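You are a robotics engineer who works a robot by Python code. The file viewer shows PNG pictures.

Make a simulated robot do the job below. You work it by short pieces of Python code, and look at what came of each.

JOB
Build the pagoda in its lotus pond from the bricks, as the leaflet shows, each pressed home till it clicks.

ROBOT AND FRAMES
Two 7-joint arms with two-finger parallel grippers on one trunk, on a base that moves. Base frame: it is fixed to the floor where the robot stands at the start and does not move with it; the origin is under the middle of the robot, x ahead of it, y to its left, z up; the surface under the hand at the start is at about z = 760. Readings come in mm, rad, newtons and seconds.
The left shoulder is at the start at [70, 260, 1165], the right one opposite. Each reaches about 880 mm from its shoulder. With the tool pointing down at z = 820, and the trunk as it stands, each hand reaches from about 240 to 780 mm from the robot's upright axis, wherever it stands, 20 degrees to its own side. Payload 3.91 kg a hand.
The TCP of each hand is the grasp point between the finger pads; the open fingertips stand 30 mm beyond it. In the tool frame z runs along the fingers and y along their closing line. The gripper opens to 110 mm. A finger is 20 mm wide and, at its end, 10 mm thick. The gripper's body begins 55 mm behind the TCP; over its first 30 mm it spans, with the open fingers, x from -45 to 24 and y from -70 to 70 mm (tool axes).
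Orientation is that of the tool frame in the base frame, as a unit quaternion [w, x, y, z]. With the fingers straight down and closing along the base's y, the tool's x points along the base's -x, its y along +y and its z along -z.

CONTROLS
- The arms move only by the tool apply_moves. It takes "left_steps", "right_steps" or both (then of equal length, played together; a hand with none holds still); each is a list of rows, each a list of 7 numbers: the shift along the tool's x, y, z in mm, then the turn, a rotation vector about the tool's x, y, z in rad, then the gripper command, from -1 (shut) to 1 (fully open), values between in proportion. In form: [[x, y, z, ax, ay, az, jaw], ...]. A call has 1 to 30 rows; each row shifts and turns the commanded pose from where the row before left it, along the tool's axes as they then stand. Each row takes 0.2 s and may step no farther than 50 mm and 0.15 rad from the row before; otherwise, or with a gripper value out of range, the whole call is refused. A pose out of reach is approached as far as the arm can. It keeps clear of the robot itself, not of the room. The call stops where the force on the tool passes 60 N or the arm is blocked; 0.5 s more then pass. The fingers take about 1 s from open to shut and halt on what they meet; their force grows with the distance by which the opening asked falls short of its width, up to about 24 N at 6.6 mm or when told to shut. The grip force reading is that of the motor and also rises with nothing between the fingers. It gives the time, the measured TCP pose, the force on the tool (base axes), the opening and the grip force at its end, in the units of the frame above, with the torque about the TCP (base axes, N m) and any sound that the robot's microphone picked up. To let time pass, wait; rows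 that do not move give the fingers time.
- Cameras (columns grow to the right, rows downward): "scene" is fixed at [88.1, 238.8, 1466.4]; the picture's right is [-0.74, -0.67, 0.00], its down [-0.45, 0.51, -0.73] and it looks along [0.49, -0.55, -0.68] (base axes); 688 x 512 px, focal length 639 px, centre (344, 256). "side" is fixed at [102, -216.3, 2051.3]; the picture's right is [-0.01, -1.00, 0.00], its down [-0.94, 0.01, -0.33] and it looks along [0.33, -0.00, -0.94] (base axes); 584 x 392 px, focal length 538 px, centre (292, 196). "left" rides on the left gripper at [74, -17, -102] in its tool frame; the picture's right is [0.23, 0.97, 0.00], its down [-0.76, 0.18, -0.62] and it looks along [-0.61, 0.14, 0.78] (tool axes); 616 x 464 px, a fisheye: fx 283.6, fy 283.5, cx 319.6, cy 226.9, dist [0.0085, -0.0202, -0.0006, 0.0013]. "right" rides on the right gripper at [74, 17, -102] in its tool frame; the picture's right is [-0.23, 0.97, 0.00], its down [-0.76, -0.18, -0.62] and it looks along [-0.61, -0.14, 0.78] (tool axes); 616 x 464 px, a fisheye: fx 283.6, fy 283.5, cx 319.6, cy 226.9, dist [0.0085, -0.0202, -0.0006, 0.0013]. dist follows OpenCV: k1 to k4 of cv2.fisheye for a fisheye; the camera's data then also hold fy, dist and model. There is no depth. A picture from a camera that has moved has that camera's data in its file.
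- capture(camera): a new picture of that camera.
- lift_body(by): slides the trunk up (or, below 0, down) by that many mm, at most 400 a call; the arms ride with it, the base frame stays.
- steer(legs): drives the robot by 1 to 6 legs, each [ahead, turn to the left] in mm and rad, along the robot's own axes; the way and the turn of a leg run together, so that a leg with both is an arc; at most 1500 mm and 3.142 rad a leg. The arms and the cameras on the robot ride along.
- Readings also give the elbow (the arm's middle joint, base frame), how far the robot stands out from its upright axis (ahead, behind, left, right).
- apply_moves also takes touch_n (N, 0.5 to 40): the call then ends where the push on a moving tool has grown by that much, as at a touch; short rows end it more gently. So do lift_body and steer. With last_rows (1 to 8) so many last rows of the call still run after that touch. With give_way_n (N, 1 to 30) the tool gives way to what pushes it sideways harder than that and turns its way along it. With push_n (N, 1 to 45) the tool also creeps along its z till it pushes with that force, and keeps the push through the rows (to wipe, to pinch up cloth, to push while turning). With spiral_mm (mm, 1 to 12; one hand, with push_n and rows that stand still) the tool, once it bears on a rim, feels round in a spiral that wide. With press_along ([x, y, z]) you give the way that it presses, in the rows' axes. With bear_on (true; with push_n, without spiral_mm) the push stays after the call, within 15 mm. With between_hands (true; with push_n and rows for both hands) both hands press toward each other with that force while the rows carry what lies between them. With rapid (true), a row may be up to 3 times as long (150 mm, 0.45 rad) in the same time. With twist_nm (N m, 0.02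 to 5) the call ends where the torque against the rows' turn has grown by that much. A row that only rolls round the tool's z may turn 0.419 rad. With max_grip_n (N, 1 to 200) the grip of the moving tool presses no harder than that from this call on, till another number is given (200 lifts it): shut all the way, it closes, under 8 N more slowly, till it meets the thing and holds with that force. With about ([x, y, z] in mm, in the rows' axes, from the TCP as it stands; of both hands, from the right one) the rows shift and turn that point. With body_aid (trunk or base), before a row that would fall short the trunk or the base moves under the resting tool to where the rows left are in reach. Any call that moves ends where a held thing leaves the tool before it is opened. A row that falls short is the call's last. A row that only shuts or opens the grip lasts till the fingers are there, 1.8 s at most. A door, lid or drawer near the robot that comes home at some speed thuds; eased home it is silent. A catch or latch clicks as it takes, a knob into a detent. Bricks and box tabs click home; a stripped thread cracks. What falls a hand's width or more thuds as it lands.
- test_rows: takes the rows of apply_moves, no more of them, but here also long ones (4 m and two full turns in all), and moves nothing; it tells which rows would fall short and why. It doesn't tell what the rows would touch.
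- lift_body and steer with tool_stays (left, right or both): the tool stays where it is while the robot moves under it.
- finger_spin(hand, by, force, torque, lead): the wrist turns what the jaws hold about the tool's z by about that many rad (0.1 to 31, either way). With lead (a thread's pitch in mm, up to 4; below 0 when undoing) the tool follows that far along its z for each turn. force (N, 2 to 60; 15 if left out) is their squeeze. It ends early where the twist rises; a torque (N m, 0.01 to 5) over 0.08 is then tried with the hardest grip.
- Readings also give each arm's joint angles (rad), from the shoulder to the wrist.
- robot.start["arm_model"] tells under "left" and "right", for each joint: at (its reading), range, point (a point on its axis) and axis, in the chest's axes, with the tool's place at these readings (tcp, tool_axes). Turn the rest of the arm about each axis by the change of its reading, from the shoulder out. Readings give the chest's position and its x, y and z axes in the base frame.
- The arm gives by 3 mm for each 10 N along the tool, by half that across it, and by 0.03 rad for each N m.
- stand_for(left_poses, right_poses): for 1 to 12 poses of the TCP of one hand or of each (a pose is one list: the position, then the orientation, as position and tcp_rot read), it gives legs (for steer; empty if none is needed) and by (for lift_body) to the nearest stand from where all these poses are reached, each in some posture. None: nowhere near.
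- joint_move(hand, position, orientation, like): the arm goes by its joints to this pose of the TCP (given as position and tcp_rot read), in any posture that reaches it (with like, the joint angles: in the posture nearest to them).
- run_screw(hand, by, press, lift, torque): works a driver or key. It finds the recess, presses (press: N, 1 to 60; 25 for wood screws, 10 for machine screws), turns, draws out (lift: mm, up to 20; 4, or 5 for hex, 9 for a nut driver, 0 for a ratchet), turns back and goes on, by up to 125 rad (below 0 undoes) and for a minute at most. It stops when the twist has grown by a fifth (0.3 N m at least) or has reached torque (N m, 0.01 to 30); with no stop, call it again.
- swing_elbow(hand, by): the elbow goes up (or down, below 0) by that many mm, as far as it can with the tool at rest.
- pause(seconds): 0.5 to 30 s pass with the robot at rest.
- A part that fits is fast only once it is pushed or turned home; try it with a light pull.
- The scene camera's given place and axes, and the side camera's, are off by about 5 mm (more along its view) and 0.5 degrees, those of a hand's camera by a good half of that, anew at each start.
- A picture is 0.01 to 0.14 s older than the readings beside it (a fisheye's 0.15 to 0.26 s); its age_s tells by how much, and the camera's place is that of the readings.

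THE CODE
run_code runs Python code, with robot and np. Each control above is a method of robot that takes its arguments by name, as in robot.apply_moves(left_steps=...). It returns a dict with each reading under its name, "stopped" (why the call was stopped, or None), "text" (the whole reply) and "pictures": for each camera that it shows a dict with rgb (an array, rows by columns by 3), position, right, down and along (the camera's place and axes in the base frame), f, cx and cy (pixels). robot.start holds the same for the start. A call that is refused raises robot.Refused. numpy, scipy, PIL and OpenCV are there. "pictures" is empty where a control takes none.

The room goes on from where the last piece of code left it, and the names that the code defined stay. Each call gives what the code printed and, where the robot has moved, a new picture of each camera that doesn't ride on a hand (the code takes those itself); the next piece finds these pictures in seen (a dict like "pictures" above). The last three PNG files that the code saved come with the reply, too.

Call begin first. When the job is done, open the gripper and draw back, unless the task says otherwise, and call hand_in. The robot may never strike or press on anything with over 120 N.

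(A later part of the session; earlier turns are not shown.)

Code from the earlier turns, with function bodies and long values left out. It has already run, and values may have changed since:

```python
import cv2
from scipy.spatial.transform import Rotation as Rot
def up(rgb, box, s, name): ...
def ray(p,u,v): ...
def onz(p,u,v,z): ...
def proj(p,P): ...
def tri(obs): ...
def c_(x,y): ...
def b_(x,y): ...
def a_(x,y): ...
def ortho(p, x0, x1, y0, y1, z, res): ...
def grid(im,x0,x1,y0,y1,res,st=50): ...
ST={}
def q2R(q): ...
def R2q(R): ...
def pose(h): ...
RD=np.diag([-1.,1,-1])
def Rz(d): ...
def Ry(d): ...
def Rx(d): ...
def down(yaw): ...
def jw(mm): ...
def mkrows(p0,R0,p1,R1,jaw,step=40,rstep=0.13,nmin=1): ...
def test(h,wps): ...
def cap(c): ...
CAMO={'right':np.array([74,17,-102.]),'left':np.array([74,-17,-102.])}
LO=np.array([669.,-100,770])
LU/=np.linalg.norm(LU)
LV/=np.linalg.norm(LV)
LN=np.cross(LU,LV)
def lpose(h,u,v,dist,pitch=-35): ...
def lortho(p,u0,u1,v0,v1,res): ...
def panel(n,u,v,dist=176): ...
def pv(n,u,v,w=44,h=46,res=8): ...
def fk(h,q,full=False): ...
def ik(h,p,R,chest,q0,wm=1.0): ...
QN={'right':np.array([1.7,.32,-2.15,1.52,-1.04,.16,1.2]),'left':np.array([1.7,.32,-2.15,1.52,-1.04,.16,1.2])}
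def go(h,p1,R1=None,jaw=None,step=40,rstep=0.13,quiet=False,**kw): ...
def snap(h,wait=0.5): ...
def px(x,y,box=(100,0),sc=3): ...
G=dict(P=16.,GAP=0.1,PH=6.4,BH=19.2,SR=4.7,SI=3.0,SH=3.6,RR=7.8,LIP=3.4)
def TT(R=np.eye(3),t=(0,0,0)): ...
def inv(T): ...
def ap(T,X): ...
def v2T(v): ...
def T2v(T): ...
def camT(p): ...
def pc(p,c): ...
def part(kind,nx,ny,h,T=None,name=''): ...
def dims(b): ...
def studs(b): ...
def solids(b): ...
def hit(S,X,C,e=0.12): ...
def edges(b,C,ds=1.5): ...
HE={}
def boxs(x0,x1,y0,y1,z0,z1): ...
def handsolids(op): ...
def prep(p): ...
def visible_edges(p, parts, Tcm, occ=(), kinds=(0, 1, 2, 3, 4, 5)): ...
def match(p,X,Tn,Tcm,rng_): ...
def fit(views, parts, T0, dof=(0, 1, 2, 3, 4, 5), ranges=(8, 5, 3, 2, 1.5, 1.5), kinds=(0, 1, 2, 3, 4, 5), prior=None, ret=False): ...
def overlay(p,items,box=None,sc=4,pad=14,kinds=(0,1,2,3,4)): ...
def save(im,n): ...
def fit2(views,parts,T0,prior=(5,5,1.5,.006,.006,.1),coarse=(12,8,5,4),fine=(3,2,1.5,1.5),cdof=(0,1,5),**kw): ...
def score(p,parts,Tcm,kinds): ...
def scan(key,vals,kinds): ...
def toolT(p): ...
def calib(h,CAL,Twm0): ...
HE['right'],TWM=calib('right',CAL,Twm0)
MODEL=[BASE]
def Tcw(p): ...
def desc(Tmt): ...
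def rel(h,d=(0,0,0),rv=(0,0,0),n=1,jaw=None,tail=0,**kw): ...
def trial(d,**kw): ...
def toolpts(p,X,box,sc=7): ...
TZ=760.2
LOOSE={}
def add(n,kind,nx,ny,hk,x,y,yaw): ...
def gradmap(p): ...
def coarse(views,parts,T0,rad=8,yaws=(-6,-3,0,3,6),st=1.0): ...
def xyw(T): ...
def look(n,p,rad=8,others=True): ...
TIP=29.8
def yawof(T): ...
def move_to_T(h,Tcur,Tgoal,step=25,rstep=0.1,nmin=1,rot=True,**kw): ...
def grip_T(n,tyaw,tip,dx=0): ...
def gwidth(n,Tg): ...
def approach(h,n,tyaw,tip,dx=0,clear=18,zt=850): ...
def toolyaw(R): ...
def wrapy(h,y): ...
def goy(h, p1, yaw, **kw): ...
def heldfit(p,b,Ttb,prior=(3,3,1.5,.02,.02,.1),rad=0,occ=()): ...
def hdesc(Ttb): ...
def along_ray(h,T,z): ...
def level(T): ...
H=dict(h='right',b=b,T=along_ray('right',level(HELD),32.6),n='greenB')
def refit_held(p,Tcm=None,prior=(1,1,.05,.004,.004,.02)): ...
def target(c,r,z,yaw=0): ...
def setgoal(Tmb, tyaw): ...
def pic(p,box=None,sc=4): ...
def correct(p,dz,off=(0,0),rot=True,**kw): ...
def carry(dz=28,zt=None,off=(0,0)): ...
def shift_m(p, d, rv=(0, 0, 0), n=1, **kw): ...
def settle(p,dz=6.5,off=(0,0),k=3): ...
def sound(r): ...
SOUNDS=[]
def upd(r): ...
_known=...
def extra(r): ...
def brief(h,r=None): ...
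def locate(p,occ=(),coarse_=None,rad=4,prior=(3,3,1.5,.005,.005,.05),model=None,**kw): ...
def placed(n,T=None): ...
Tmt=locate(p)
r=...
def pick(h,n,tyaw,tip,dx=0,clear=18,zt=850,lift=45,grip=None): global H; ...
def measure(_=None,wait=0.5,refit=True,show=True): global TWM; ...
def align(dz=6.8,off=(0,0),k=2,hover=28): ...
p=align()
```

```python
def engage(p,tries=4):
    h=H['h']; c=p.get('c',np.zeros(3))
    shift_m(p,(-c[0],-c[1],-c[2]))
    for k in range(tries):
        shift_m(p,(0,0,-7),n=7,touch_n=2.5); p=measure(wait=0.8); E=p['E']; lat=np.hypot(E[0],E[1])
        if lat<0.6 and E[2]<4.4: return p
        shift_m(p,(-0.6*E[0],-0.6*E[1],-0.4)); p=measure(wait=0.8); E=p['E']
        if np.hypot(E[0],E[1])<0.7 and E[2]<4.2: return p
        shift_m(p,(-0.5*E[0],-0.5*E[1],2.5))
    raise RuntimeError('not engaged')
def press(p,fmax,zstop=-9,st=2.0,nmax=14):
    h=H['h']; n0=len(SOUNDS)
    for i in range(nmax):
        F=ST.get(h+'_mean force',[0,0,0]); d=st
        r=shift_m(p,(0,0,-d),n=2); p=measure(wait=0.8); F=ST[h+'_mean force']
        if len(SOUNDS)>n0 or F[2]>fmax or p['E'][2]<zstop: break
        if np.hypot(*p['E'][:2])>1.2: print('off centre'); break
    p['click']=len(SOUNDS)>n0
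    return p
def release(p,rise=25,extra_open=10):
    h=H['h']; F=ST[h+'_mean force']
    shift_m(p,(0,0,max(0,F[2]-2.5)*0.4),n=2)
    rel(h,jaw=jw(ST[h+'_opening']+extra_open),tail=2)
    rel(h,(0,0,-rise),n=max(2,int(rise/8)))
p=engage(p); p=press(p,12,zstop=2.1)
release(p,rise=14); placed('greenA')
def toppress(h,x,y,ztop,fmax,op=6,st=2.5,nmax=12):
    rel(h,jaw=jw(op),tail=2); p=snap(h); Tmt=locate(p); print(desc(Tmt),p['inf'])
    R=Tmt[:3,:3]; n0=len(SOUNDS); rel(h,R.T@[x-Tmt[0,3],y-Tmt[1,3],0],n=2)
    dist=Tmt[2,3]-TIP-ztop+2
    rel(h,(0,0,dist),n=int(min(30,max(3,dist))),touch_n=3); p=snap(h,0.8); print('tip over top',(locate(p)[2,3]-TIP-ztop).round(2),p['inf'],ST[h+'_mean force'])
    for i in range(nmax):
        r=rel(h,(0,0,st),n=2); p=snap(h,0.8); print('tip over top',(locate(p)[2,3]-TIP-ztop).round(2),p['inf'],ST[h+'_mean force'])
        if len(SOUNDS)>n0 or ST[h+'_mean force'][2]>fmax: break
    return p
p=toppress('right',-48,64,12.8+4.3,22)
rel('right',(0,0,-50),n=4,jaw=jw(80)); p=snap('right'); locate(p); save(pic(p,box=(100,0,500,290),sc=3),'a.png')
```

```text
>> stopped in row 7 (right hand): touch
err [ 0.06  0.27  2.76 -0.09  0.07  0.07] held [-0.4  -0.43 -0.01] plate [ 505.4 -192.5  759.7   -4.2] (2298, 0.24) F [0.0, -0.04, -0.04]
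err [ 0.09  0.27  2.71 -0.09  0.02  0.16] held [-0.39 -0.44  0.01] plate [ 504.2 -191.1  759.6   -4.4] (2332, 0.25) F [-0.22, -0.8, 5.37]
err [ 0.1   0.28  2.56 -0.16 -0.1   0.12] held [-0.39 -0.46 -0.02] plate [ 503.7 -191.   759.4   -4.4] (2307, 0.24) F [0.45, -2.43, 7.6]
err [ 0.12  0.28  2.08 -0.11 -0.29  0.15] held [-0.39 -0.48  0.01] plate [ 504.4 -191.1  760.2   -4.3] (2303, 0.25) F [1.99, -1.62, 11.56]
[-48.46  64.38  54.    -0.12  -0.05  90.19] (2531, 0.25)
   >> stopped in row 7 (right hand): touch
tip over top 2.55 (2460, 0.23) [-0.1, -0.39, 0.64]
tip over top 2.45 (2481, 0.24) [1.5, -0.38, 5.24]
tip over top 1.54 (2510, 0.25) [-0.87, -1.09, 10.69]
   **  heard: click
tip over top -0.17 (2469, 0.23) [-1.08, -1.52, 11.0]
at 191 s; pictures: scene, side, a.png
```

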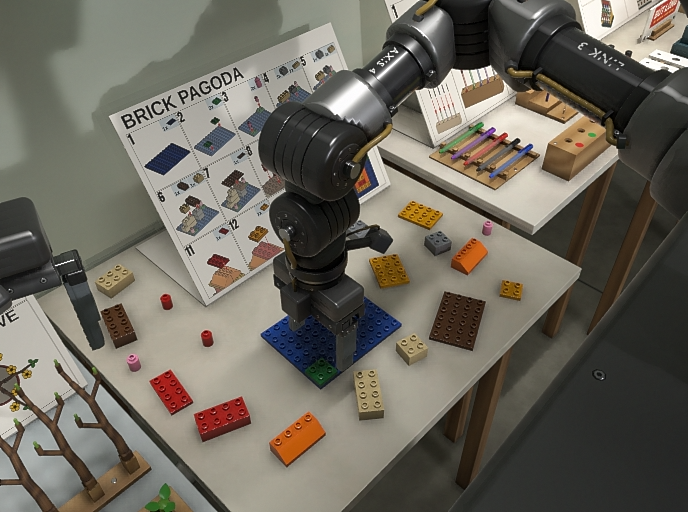

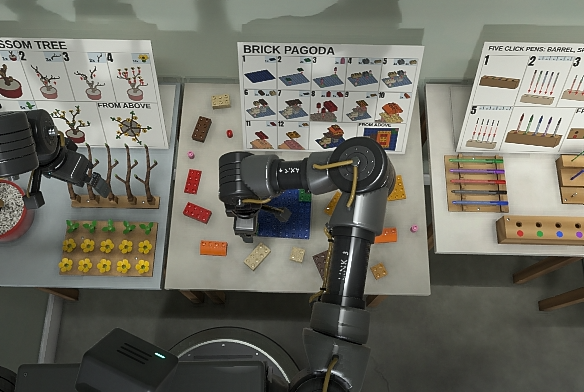

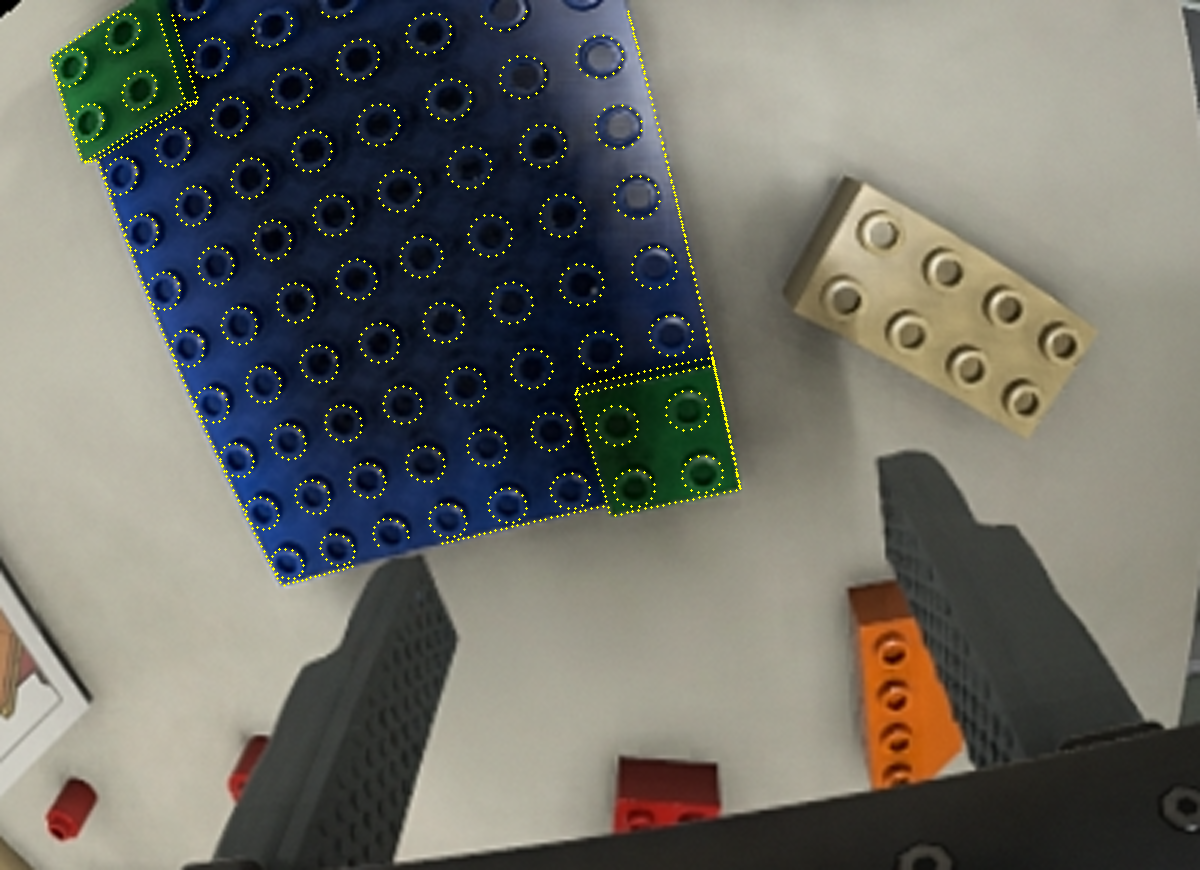

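```python
p,Tg=approach('right','pinkB',86,6.5)
b=LOOSE['pinkB']['b']; Tc=Tcw(p)@LOOSE['pinkB']['T']
o=G['RR']
for rr in (7.2,7.4,7.6,7.8,8.0):
    G['RR']=rr; T,inf=fit([(p,np.eye(4),())],[b],Tc,dof=(0,1),ranges=(2,1.5,1.5)); print(rr,round(inf['med'],3),[round(score(p,[b],T,(k,)),1) for k in (0,1,2,3,4,5)])
G['RR']=o
save(np.hstack([overlay(p,[([b],Tc,(0,255,255))],sc=10,pad=15),overlay(p,[([b],Tc,(0,255,255))],sc=10,pad=15,kinds=(2,))[:1].repeat(1,0)*0+0 if False else overlay(p,[([b],Tc,(0,255,255))],sc=10,pad=15)]),'a.png')
uv=pc(p,ap(Tc,[0,0,10])); up(p['rgb'],(int(uv[0])-40,int(uv[1])-40,int(uv[0])+40,int(uv[1])+40),10,'b.png')
```

```text
pinkB seen [ 457.3  -526.29  760.2     0.  ] 103 0.31
pinkB seen [ 456.72 -525.81  760.2     0.  ] 106 0.42
err [ 0.58 -3.32  0.57] [ 0.27 -0.34 -0.22]
7.2 0.442 [np.float32(17.6), np.float32(8.8), np.float32(11.2), np.float32(13.1), np.float32(13.2), np.float32(15.3)]
7.4 0.365 [np.float32(23.1), np.float32(9.9), np.float32(11.0), np.float32(13.6), np.float32(13.2), np.float32(14.6)]
7.6 0.3 [np.float32(23.3), np.float32(12.0), np.float32(9.6), np.float32(13.3), np.float32(13.2), np.float32(15.1)]
7.8 0.419 [np.float32(20.7), np.float32(11.6), np.float32(7.7), np.float32(13.3), np.float32(12.8), np.float32(15.1)]
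8.0 0.726 [np.float32(17.1), np.float32(9.6), np.float32(6.2), np.float32(13.0), np.float32(11.3), np.float32(13.3)]
at 196 s; pictures: scene, side, a.png, b.png
```

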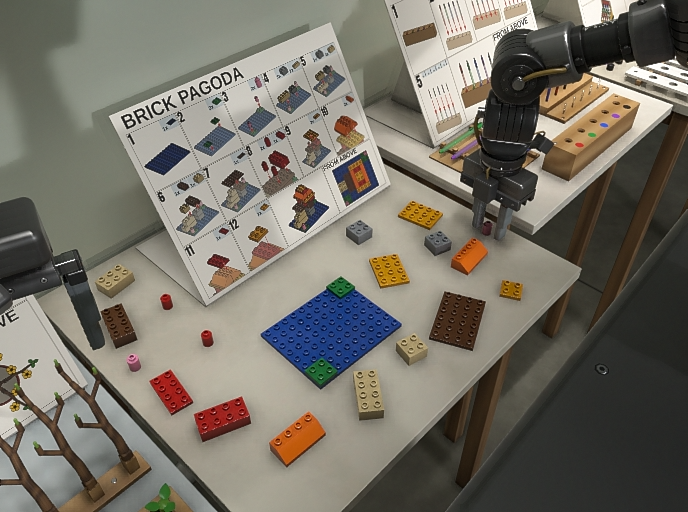

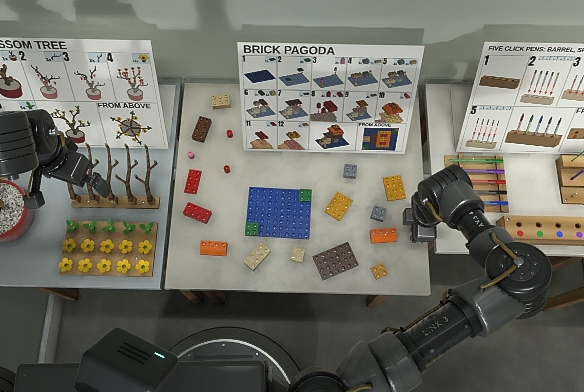

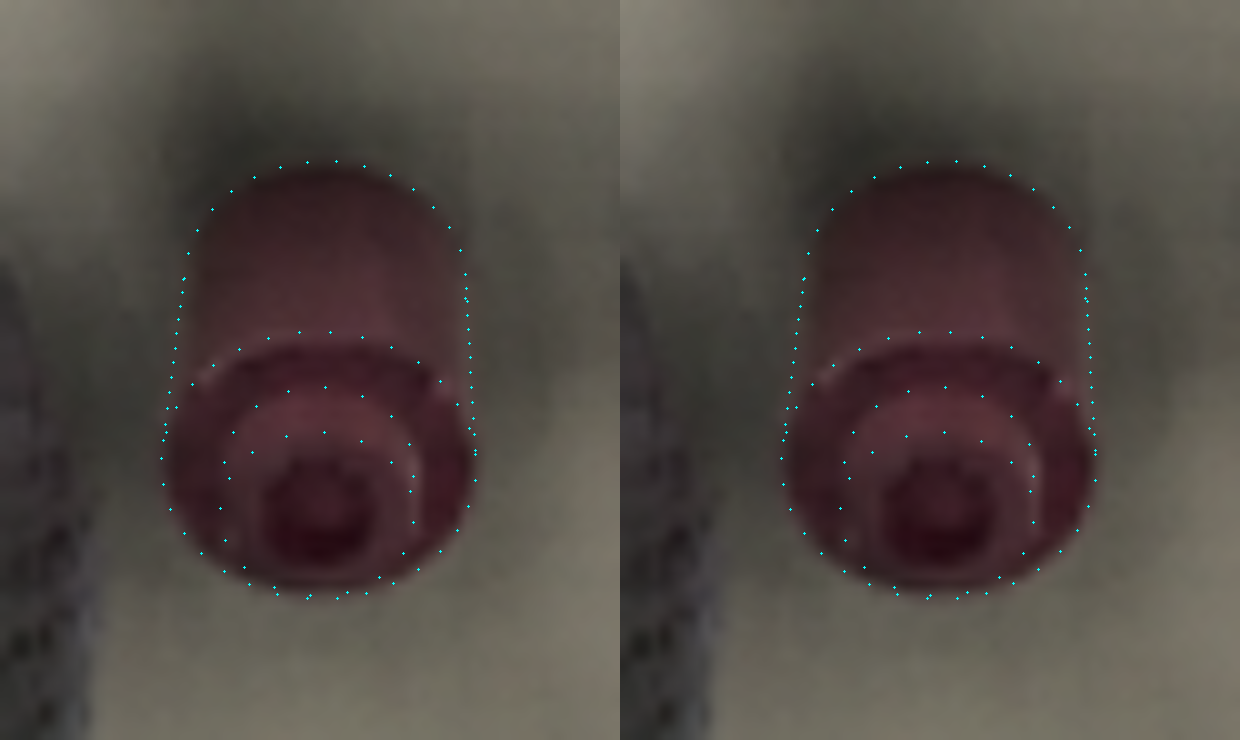

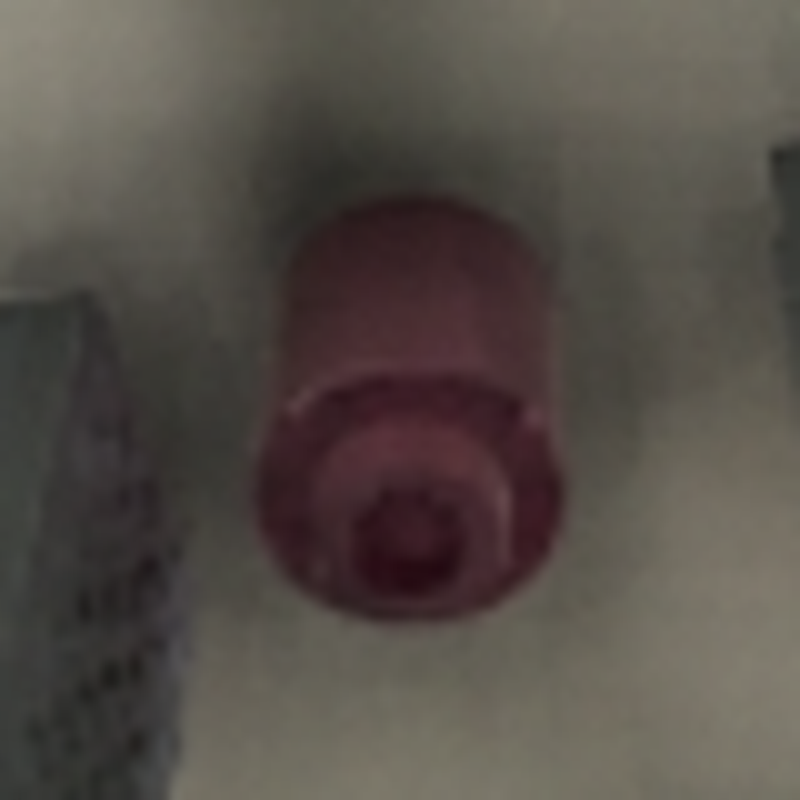

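```python
G['RR']=7.55
pick('right','pinkB',86,6.5); save(H['pic'],'b.png')
setgoal(target(9,7,12.8),90)
p=align(); save(pic(p,box=(230,90,430,260),sc=6),'a.png')
```

```text
pinkB seen [ 455.94 -525.37  760.2     0.  ] 93 0.34
pinkB seen [ 456.13 -526.25  760.2     0.  ] 94 0.35
err [1.36 0.03 0.09] [-0.1   0.09 -0.21]
   >> stopped in row 8 (right hand): touch
touch 0.14 [ 0.08 -0.38 29.99  0.2  -0.31  3.7 ] 0.31
up [-0.04 -1.2  36.4   0.2  -0.29  3.7 ] 0.4 rise by fit 6.42 by reading 5.91
lifted [ 0.31 -0.15 36.79  0.52 -0.53  3.7 ] 0.2 open 14.5
held [ 0.78  0.07 36.18  0.   -0.02  3.7 ] 0.29
err [ 0.58  0.07 27.72 -0.19  0.08 -0.14] held [0.85 0.05 3.7 ] plate [ 504.4 -191.9  759.3   -4.2] (1454, 0.24) F [-0.11, 0.05, -0.04]
err [-1.75 -1.06  7.92 -0.19  0.1  -0.16] held [ 0.8  -0.13  3.7 ] plate [ 504.4 -191.5  761.2   -4.2] (1194, 0.3) F [0.4, -0.02, 0.01]
err [ 0.98  0.41  6.85 -0.24  0.09 -0.17] held [ 0.8  -0.12  3.7 ] plate [ 504.8 -191.   760.    -4.1] (1238, 0.27) F [-0.08, -0.21, 0.08]
err [ 0.51 -0.3   7.67 -0.22  0.07 -0.18] held [ 0.79 -0.12  3.7 ] plate [ 504.7 -191.7  759.9   -4.1] (1196, 0.29) F [-0.06, 0.28, 0.46]
mean err [ 0.17 -0.1   0.29]
at 216 s; pictures: scene, side, b.png, a.png
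```

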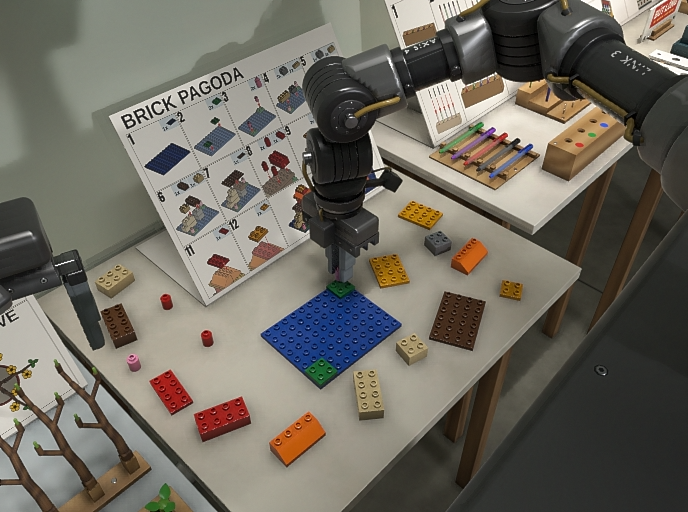

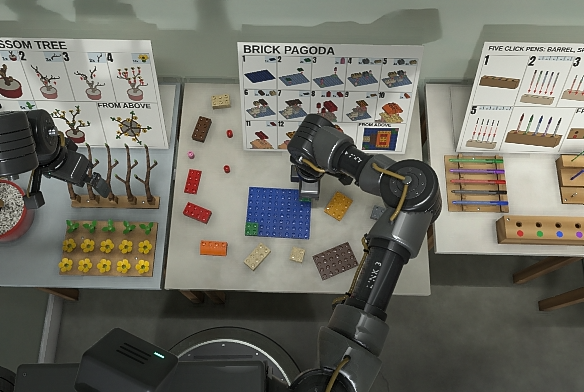

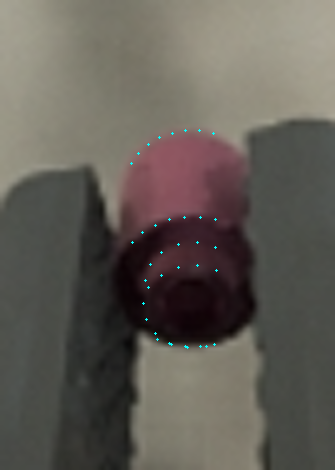

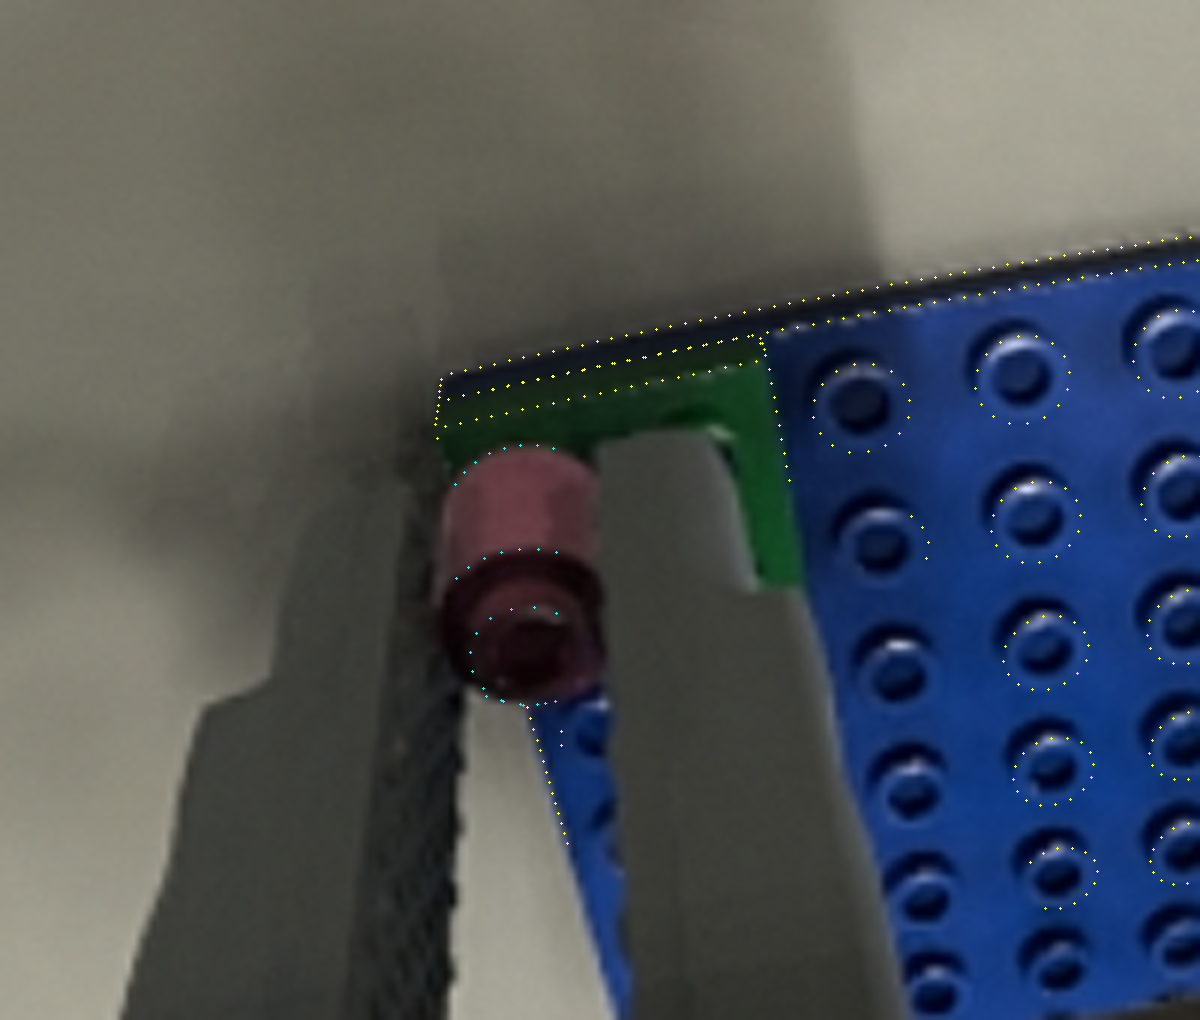

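```python
p=engage(p); p=press(p,16,st=1.5); print(p['click'])
save(pic(p,box=(230,90,430,260),sc=6),'a.png')
```

```text
>> stopped in row 5 (right hand): touch
err [ 0.   -0.67  3.94 -0.21  0.08 -0.17] held [ 0.76 -0.2   3.7 ] plate [ 504.  -190.7  761.    -4.1] (1164, 0.3) F [-0.61, -0.03, 0.56]
err [ 0.01 -0.64  3.91 -0.25  0.05 -0.19] held [ 0.75 -0.22  3.7 ] plate [ 504.2 -190.   760.1   -4.2] (1160, 0.3) F [0.25, -0.11, 0.24]
err [ 0.05 -0.71  3.28  0.03  0.03 -0.17] held [ 0.76 -0.26  3.7 ] plate [ 503.8 -191.2  759.7   -4.1] (1142, 0.3) F [-0.09, 1.19, 2.7]
err [ 0.06 -0.63  2.36 -0.04  0.04 -0.19] held [ 0.72 -0.29  3.7 ] plate [ 504.1 -191.8  760.5   -4.2] (1144, 0.3) F [-0.5, -0.2, 3.15]
   **  heard: click
err [ 0.14 -0.59  0.94 -0.09  0.09 -0.19] held [ 0.69 -0.34  3.7 ] plate [ 504.2 -191.1  760.    -4.1] (1130, 0.28) F [-0.8, -0.01, 5.11]
True
at 224 s; pictures: scene, side, a.png
```

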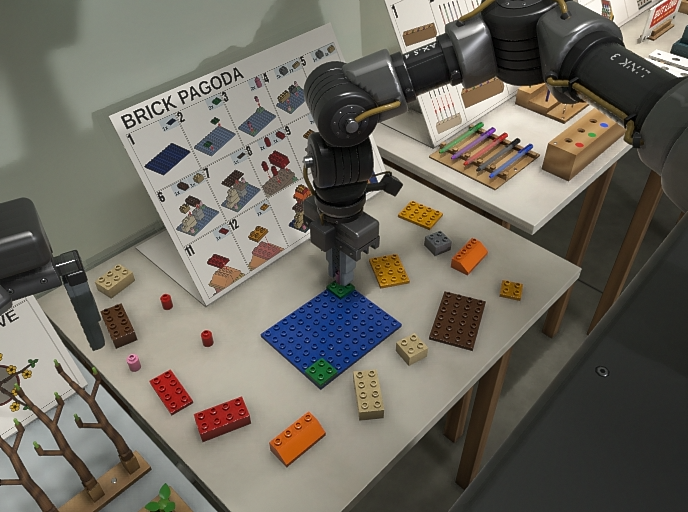

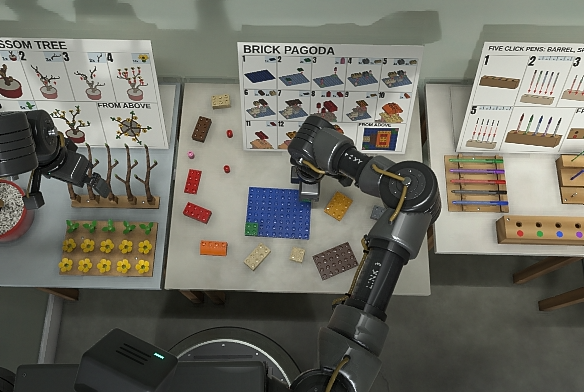

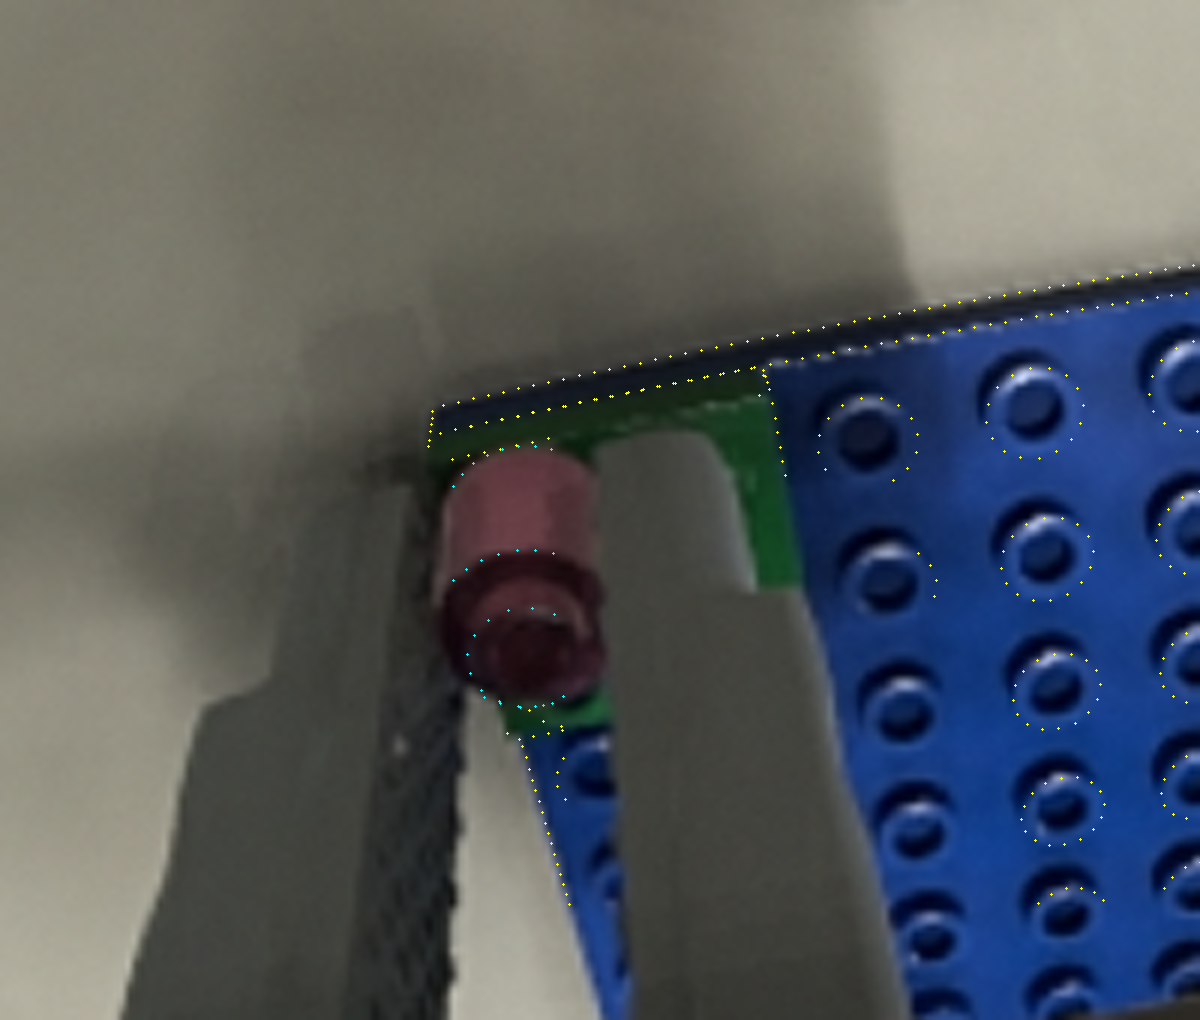

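```python
p=press(p,9,st=2.0,nmax=2)
release(p,rise=40); placed('pinkB')
go('right',[480,-330,900],down(86),jaw=jw(60))
sc=cap('scene'); sd=cap('side')
up(sc['rgb'],(0,200,260,512),4,'a.png'); up(sd['rgb'],(0,30,260,300),4,'b.png')
```

```text
err [ 0.15 -0.61  0.98 -0.21 -0.08 -0.23] held [ 0.71 -0.34  3.7 ] plate [ 503.7 -190.8  760.4   -4.1] (1120, 0.3) F [1.02, -1.68, 7.74]
err [ 0.18 -0.57  0.87 -0.24  0.09 -0.28] held [ 0.7  -0.32  3.7 ] plate [ 503.9 -190.6  760.5   -4. ] (1131, 0.29) F [-2.24, -2.19, 12.09]
right t 231.1 p [ 477.9 -331.3  900.5] rpy [ 0.1 -0.4 86.1] F [-0.5, 0.5, 0.5] T [-0.02, -0.01, -0.02] open 59.6 gf 0.1
at 231 s; pictures: scene, side, a.png, b.png
```

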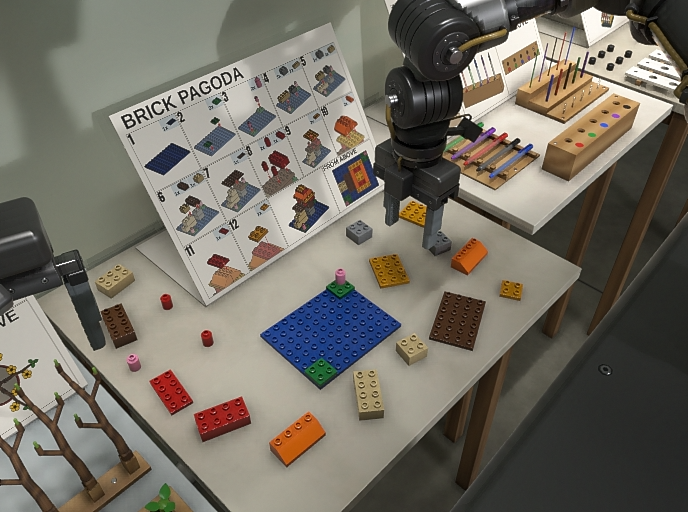

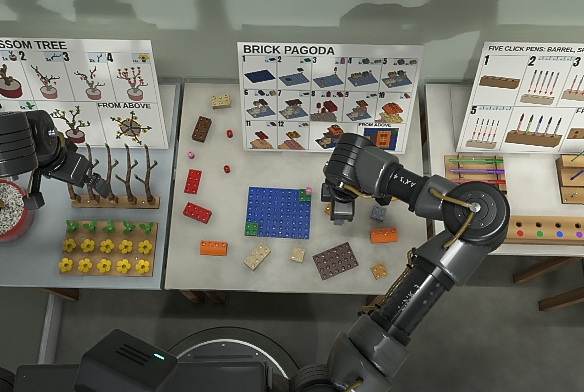

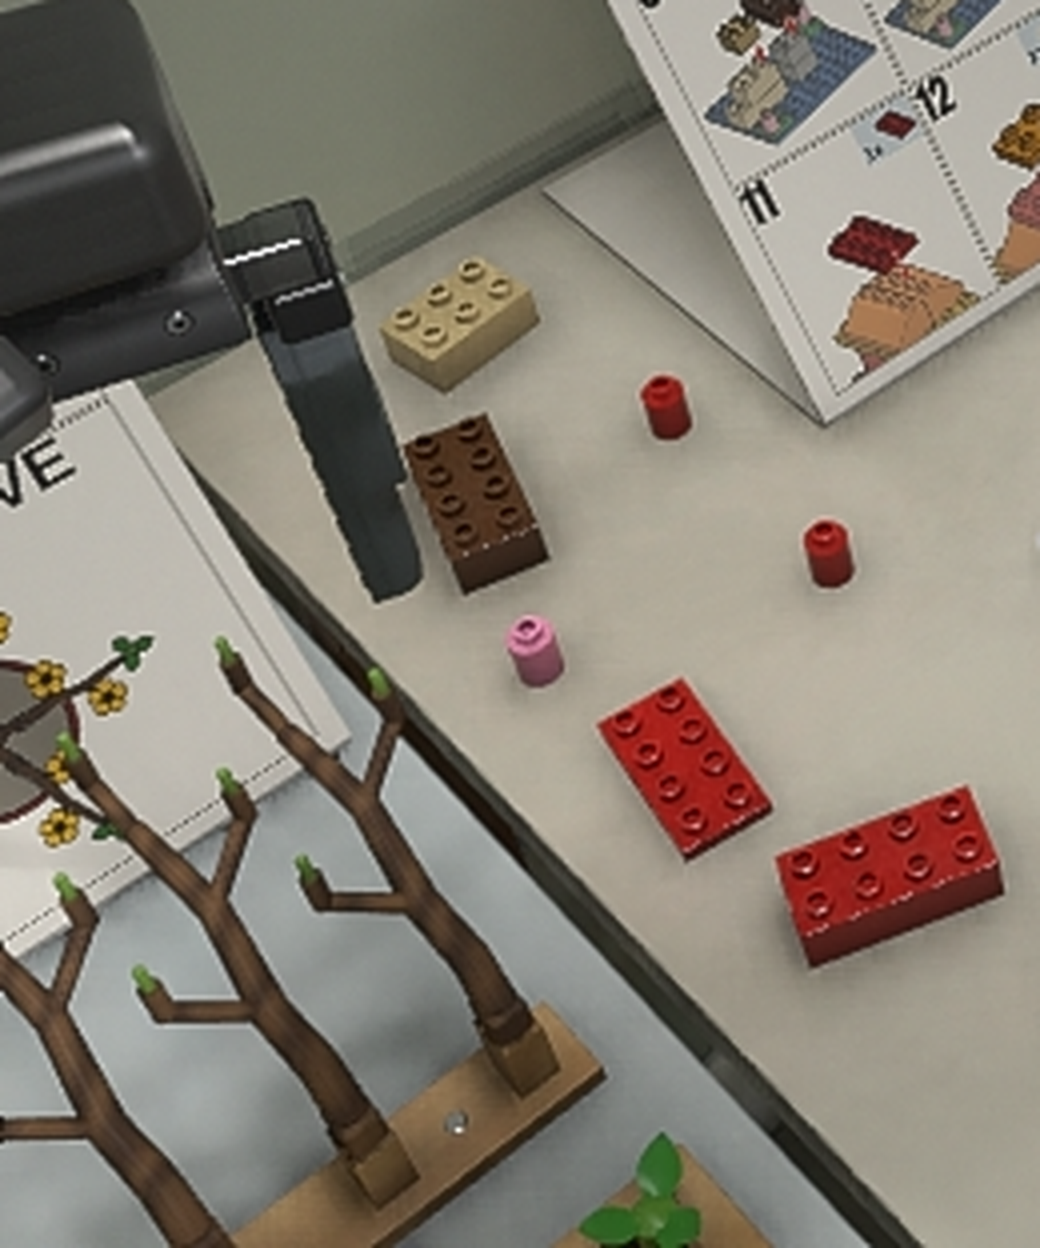

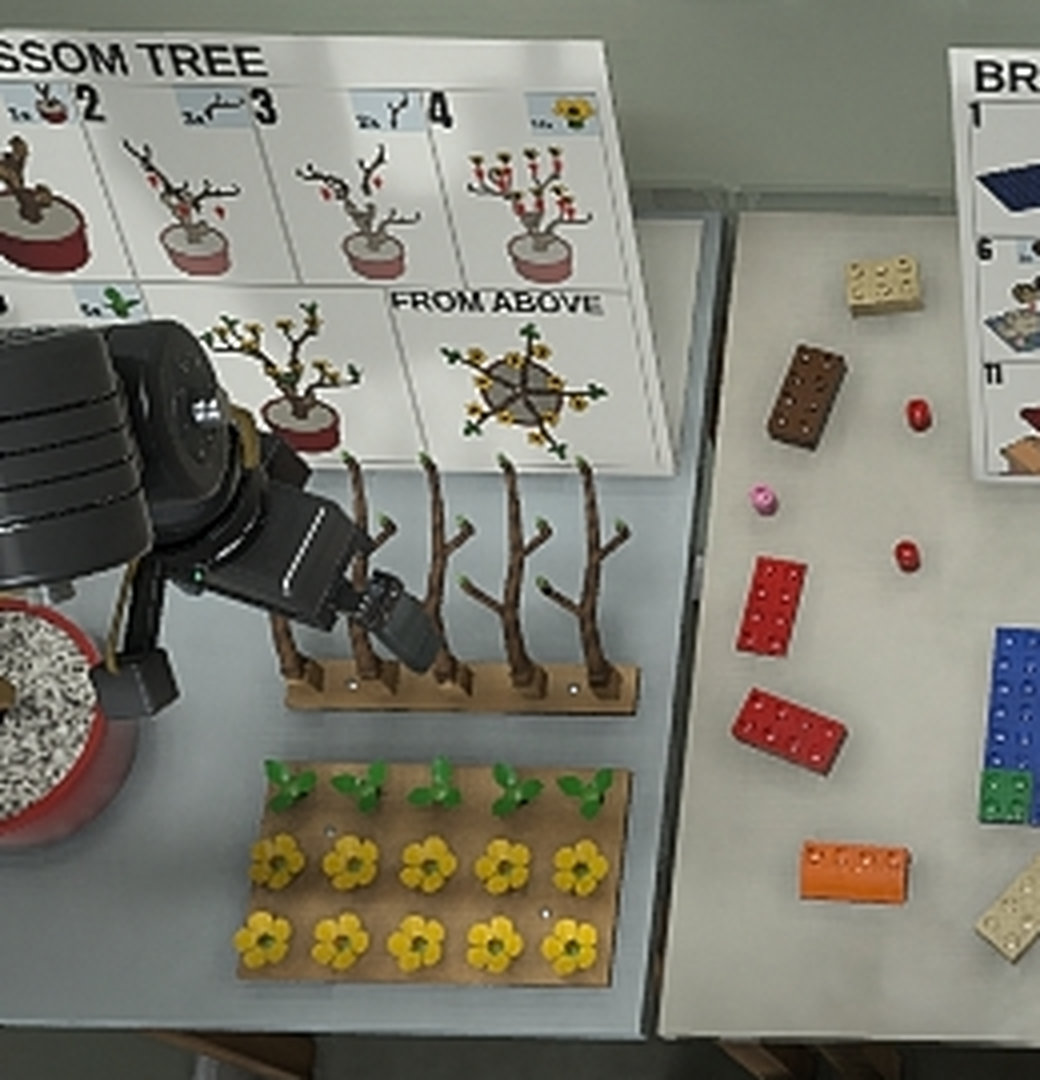

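```python
A=lambda x,y:(sc,x/4-.5,200+y/4-.5); Bv=lambda x,y:(sd,x/4-.5,30+y/4-.5)
print('twig',tri([A(222,643),Bv(580,460)]).round(0),tri([A(377,675),Bv(621,527)]).round(0),'leaf2 corner',tri([A(348,740),Bv(673,474)]).round(0),'ref redP corner',tri([A(682,680),Bv(806,565)]).round(0))
go('left',[560,20,1090],down(0)); L1=snap('left')
go('left',[640,-10,1060],down(0)); L2=snap('left')
up(L1['rgb'],(120,0,520,320),3,'a.png'); up(L2['rgb'],(120,0,520,320),3,'b.png')
```

```text
twig [635. 125. 888.] [595. 100. 884.] leaf2 corner [675.  96. 776.] ref redP corner [611.   8. 778.]
left t 232.6 p [ 558.1   20.3 1089.8] rpy [ 0.  -0.2  0. ] F [0.5, 0.0, 0.0] T [0.01, 0.0, 0.03] open 110.0 gf 0.0
   >> left hand out of reach, approached as far as the arm can: row 3 (row 3: the arm would meet the robot's body; short by 11.0 mm and 0.0 rad)
left t 234.2 p [ 634.    -8.3 1065.3] rpy [-0.   0.5 -0.1] F [-0.8, -0.4, -0.1] T [-0.02, 0.03, 0.0] open 110.0 gf 0.2
at 235 s; pictures: scene, side, a.png, b.png
```

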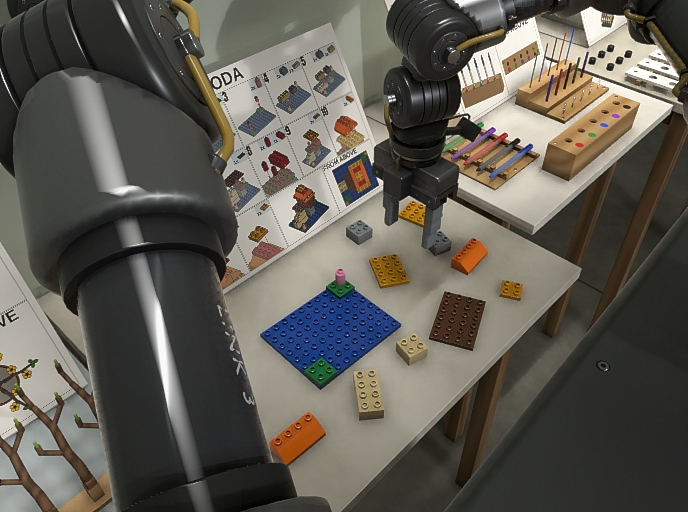

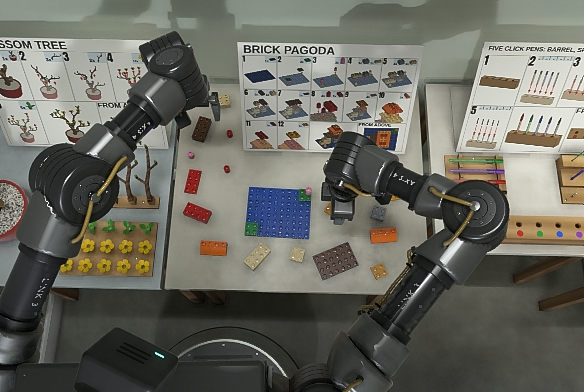

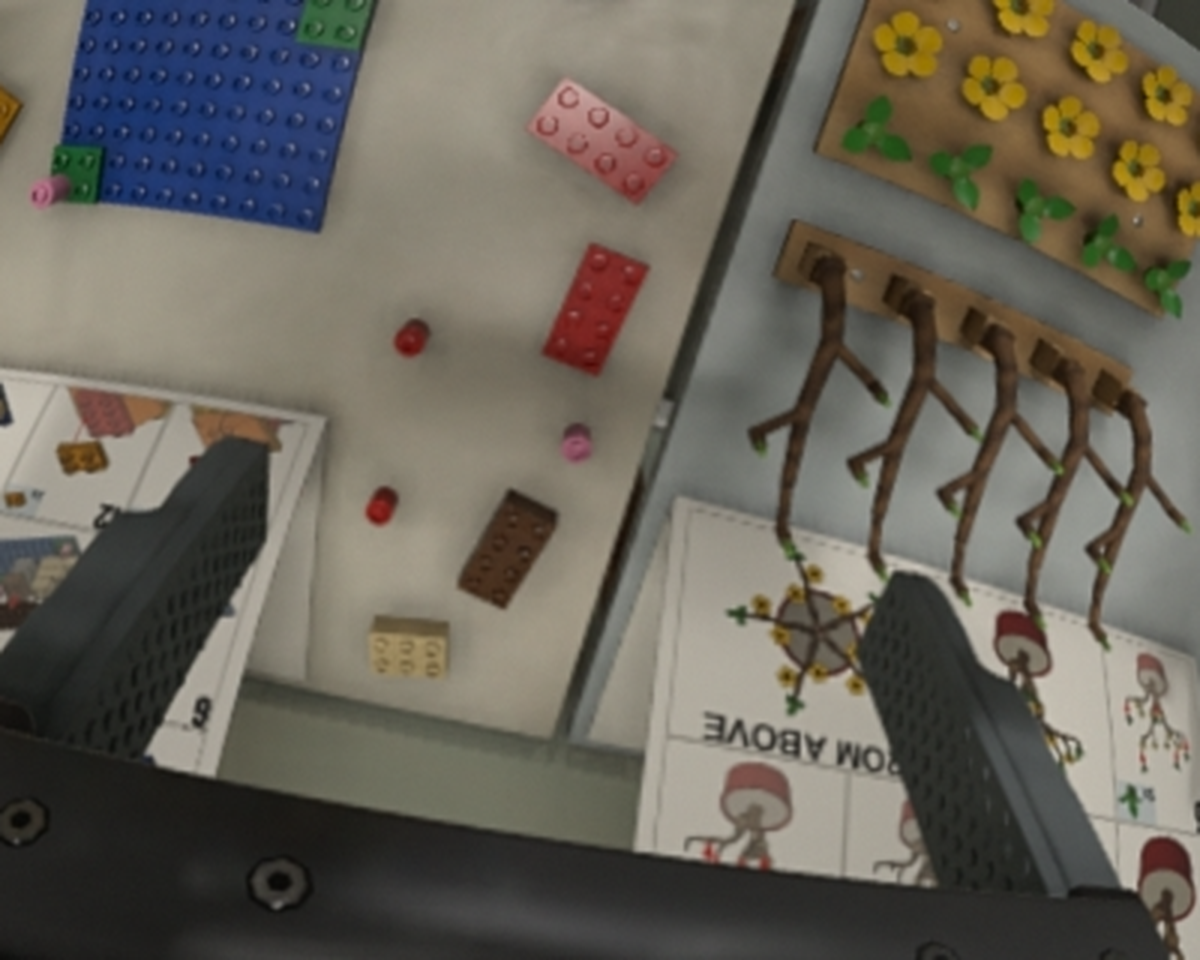

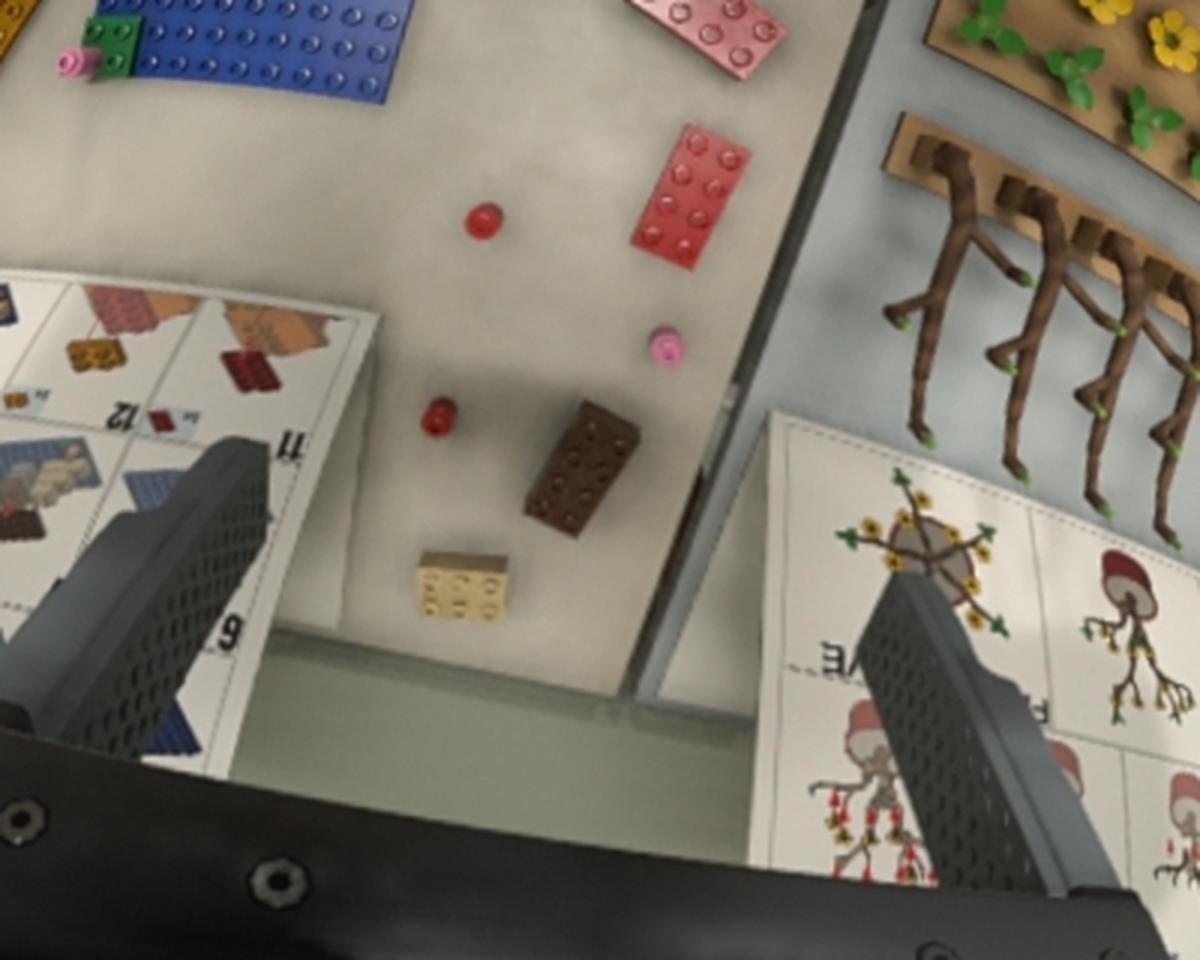

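```python
a1=lambda x,y:(L1,120+x/3-.5,y/3-.5); a2=lambda x,y:(L2,120+x/3-.5,y/3-.5)
print('leaf1 corner',onz(*a1(326,418),765).round(0),onz(*a2(381,315),765).round(0))
print('leaf1 at row line',tri([a1(240,672),a2(268,648)]).round(0))
print('leaf2 corner',onz(*a1(676,497),765).round(0),onz(*a2(772,411),765).round(0))
print('table back',onz(*a2(618,697),760).round(0),onz(*a2(280,630),760).round(0),'band',onz(*a2(612,728),760).round(0))
print('twigs',tri([a1(792,553),a2(930,444)]).round(0),tri([a1(761,449),a2(904,325)]).round(0))
# leaflet edge line from the right-hand reading picture
for n in ('pinkA','rrA','brown24','tan23'):
    T,inf=look(n,L2,rad=8); print(n,xyw(T),inf['n'],round(inf['med'],2))
def edge_y(p,u,v):  # point of the leaflet plane seen at this pixel
    d=ray(p,u,v); o=p['position']; return o+d*((LO-o)@LN)/(d@LN)
print(edge_y(*a2(230,775)).round(0),edge_y(*a1(217,775)).round(0),edge_y(*a2(750,860)).round(0), edge_y(sd,237.2,41.5).round(0),edge_y(sd,150.5,40).round(0))
def boxpts(x0,x1,y0,y1,z0,z1,st=8):
    g=np.meshgrid(*[np.linspace(a,b,max(2,int((b-a)/st)+1)) for a,b in((x0,x1),(y0,y1),(z0,z1))]); return np.stack(g,-1).reshape(-1,3)
def handpts(h,op):
    o=op/2; c=CAMO[h]
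    an=np.linspace(0,2*np.pi,24); cyl=np.array([(r*np.cos(a),r*np.sin(a),z) for a in an for z,r in((-130,48),(-150,50),(-170,60),(-190,62),(-220,62),(-250,60))])
    return np.vstack([boxpts(-10,10,o,o+10,8,30),boxpts(-10,10,-o-10,-o,8,30),boxpts(-12,12,o,o+20,-55,8),boxpts(-12,12,-o-20,-o,-55,8),boxpts(-45,24,-70,70,-85,-55),boxpts(-45,35,-75,75,-125,-85),boxpts(c[0]-22,c[0]+28,c[1]-25,c[1]+25,c[2]-30,c[2]+18),cyl])
def clearance(h,P,R,op):
    X=handpts(h,op)@R.T+P; out={}
    for nm,o,u0,u1 in (('leaf1',LO,-2,425),('leaf2',LO+[10,0,0],-620,-198)):
        d=X-o; u=d@LU; v=d@LV; w=d@LN
        out[nm]=np.sqrt((u-u.clip(u0,u1))**2+(v-v.clip(-8,305))**2+w**2).min()
    out['wall']=872-X[:,0].max()
    tw=np.vstack([np.linspace([535,130,790],[638,128,892],15),np.linspace([585,128,850],[597,103,888],5)])
    out['twig']=np.linalg.norm(X[:,None]-tw[None],axis=-1).min()-6
    return {k:int(v) for k,v in out.items()}
def tilted(yaw,tilt): return down(yaw)@Ry(-tilt)   # wrist leans toward the camera side
def attip(R,xyz): return np.array(xyz,float)-R@[0,0,TIP]
print(tilted(0,20)[:,2])
PLAN={'pinkA':(tilted(-10,0),0,34),'pinkA2':(tilted(-180,0),0,34),'pinkA3':(tilted(-270,0),0,34),'brown24':(tilted(-14,0),0,50),'rrA':(tilted(-90,20),0,34),'tan23':(tilted(3,18),24,110)}
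for n,(R,off,op) in PLAN.items():
    c=LOOSE[n if n in LOOSE else n[:-1]]['T'][:3,3]; P=attip(R,c+[0,off,6])
    q,e,mg=ik('left',Rz(30)@P,Rz(30)@R,np.array([0,0,1165.]),QN['left'],wm=3)
    print(n,P.round(0),clearance('left',P,R,op),q.round(2),round(e,1),round(mg,2))
```

```text
leaf1 corner [ 673. -107.  765.] [ 673. -104.  765.]
leaf1 at row line [1031. -222.  584.]
leaf2 corner [681.  92. 765.] [681.  93. 765.]
table back [881.  63. 760.] [ 876. -150.  760.] band [906.  65. 760.]
twigs [642. 125. 877.] [602.  98. 871.]
pinkA [660.32  31.29 760.2    0.  ] 105 0.37
rrA [720.09 -68.33 760.2    0.  ] 91 0.27
brown24 [734.15   6.12 760.2  -16.56] 335 0.3
tan23 [816.27 -42.56 760.2    6.95] 335 0.3
[ 778. -104.  971.] [ 765. -105.  948.] [781.  84. 968.] [ 815. -102. 1040.] [ 821.   89. 1041.]
[ 0.34202014  0.         -0.93969262]
pinkA [660.  31. 796.] {'leaf1': 56, 'leaf2': 10, 'wall': 149, 'twig': 11} [ 1.55  0.7  -1.94  1.47 -1.19  0.03  2.69] 0.1 0.27
pinkA2 [660.  31. 796.] {'leaf1': 63, 'leaf2': 22, 'wall': 109, 'twig': 12} [ 1.6   0.69 -2.04  1.48 -1.13  0.06 -0.24] 0.0 0.34
pinkA3 [660.  31. 796.] {'leaf1': 36, 'leaf2': 20, 'wall': 136, 'twig': 20} [ 1.61  0.68 -2.05  1.48 -1.12  0.07 -1.81] 0.0 0.35
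brown24 [734.   6. 796.] {'leaf1': 23, 'leaf2': 15, 'wall': 76, 'twig': 69} [ 1.53  0.51 -1.96  0.97 -1.2   0.2   2.35] 0.0 0.26
rrA [720. -58. 794.] {'leaf1': 17, 'leaf2': 20, 'wall': 76, 'twig': 54} [ 1.42  0.63 -1.75  1.12 -0.98  0.18  1.06] 0.0 0.48
tan23 [807. -19. 795.] {'leaf1': 2, 'leaf2': 42, 'wall': 35, 'twig': 114} [ 1.04  0.39 -0.43  0.71 -1.18 -1.14  1.77] 0.1 0.28
at 235 s; pictures: none, as the robot has not moved
```

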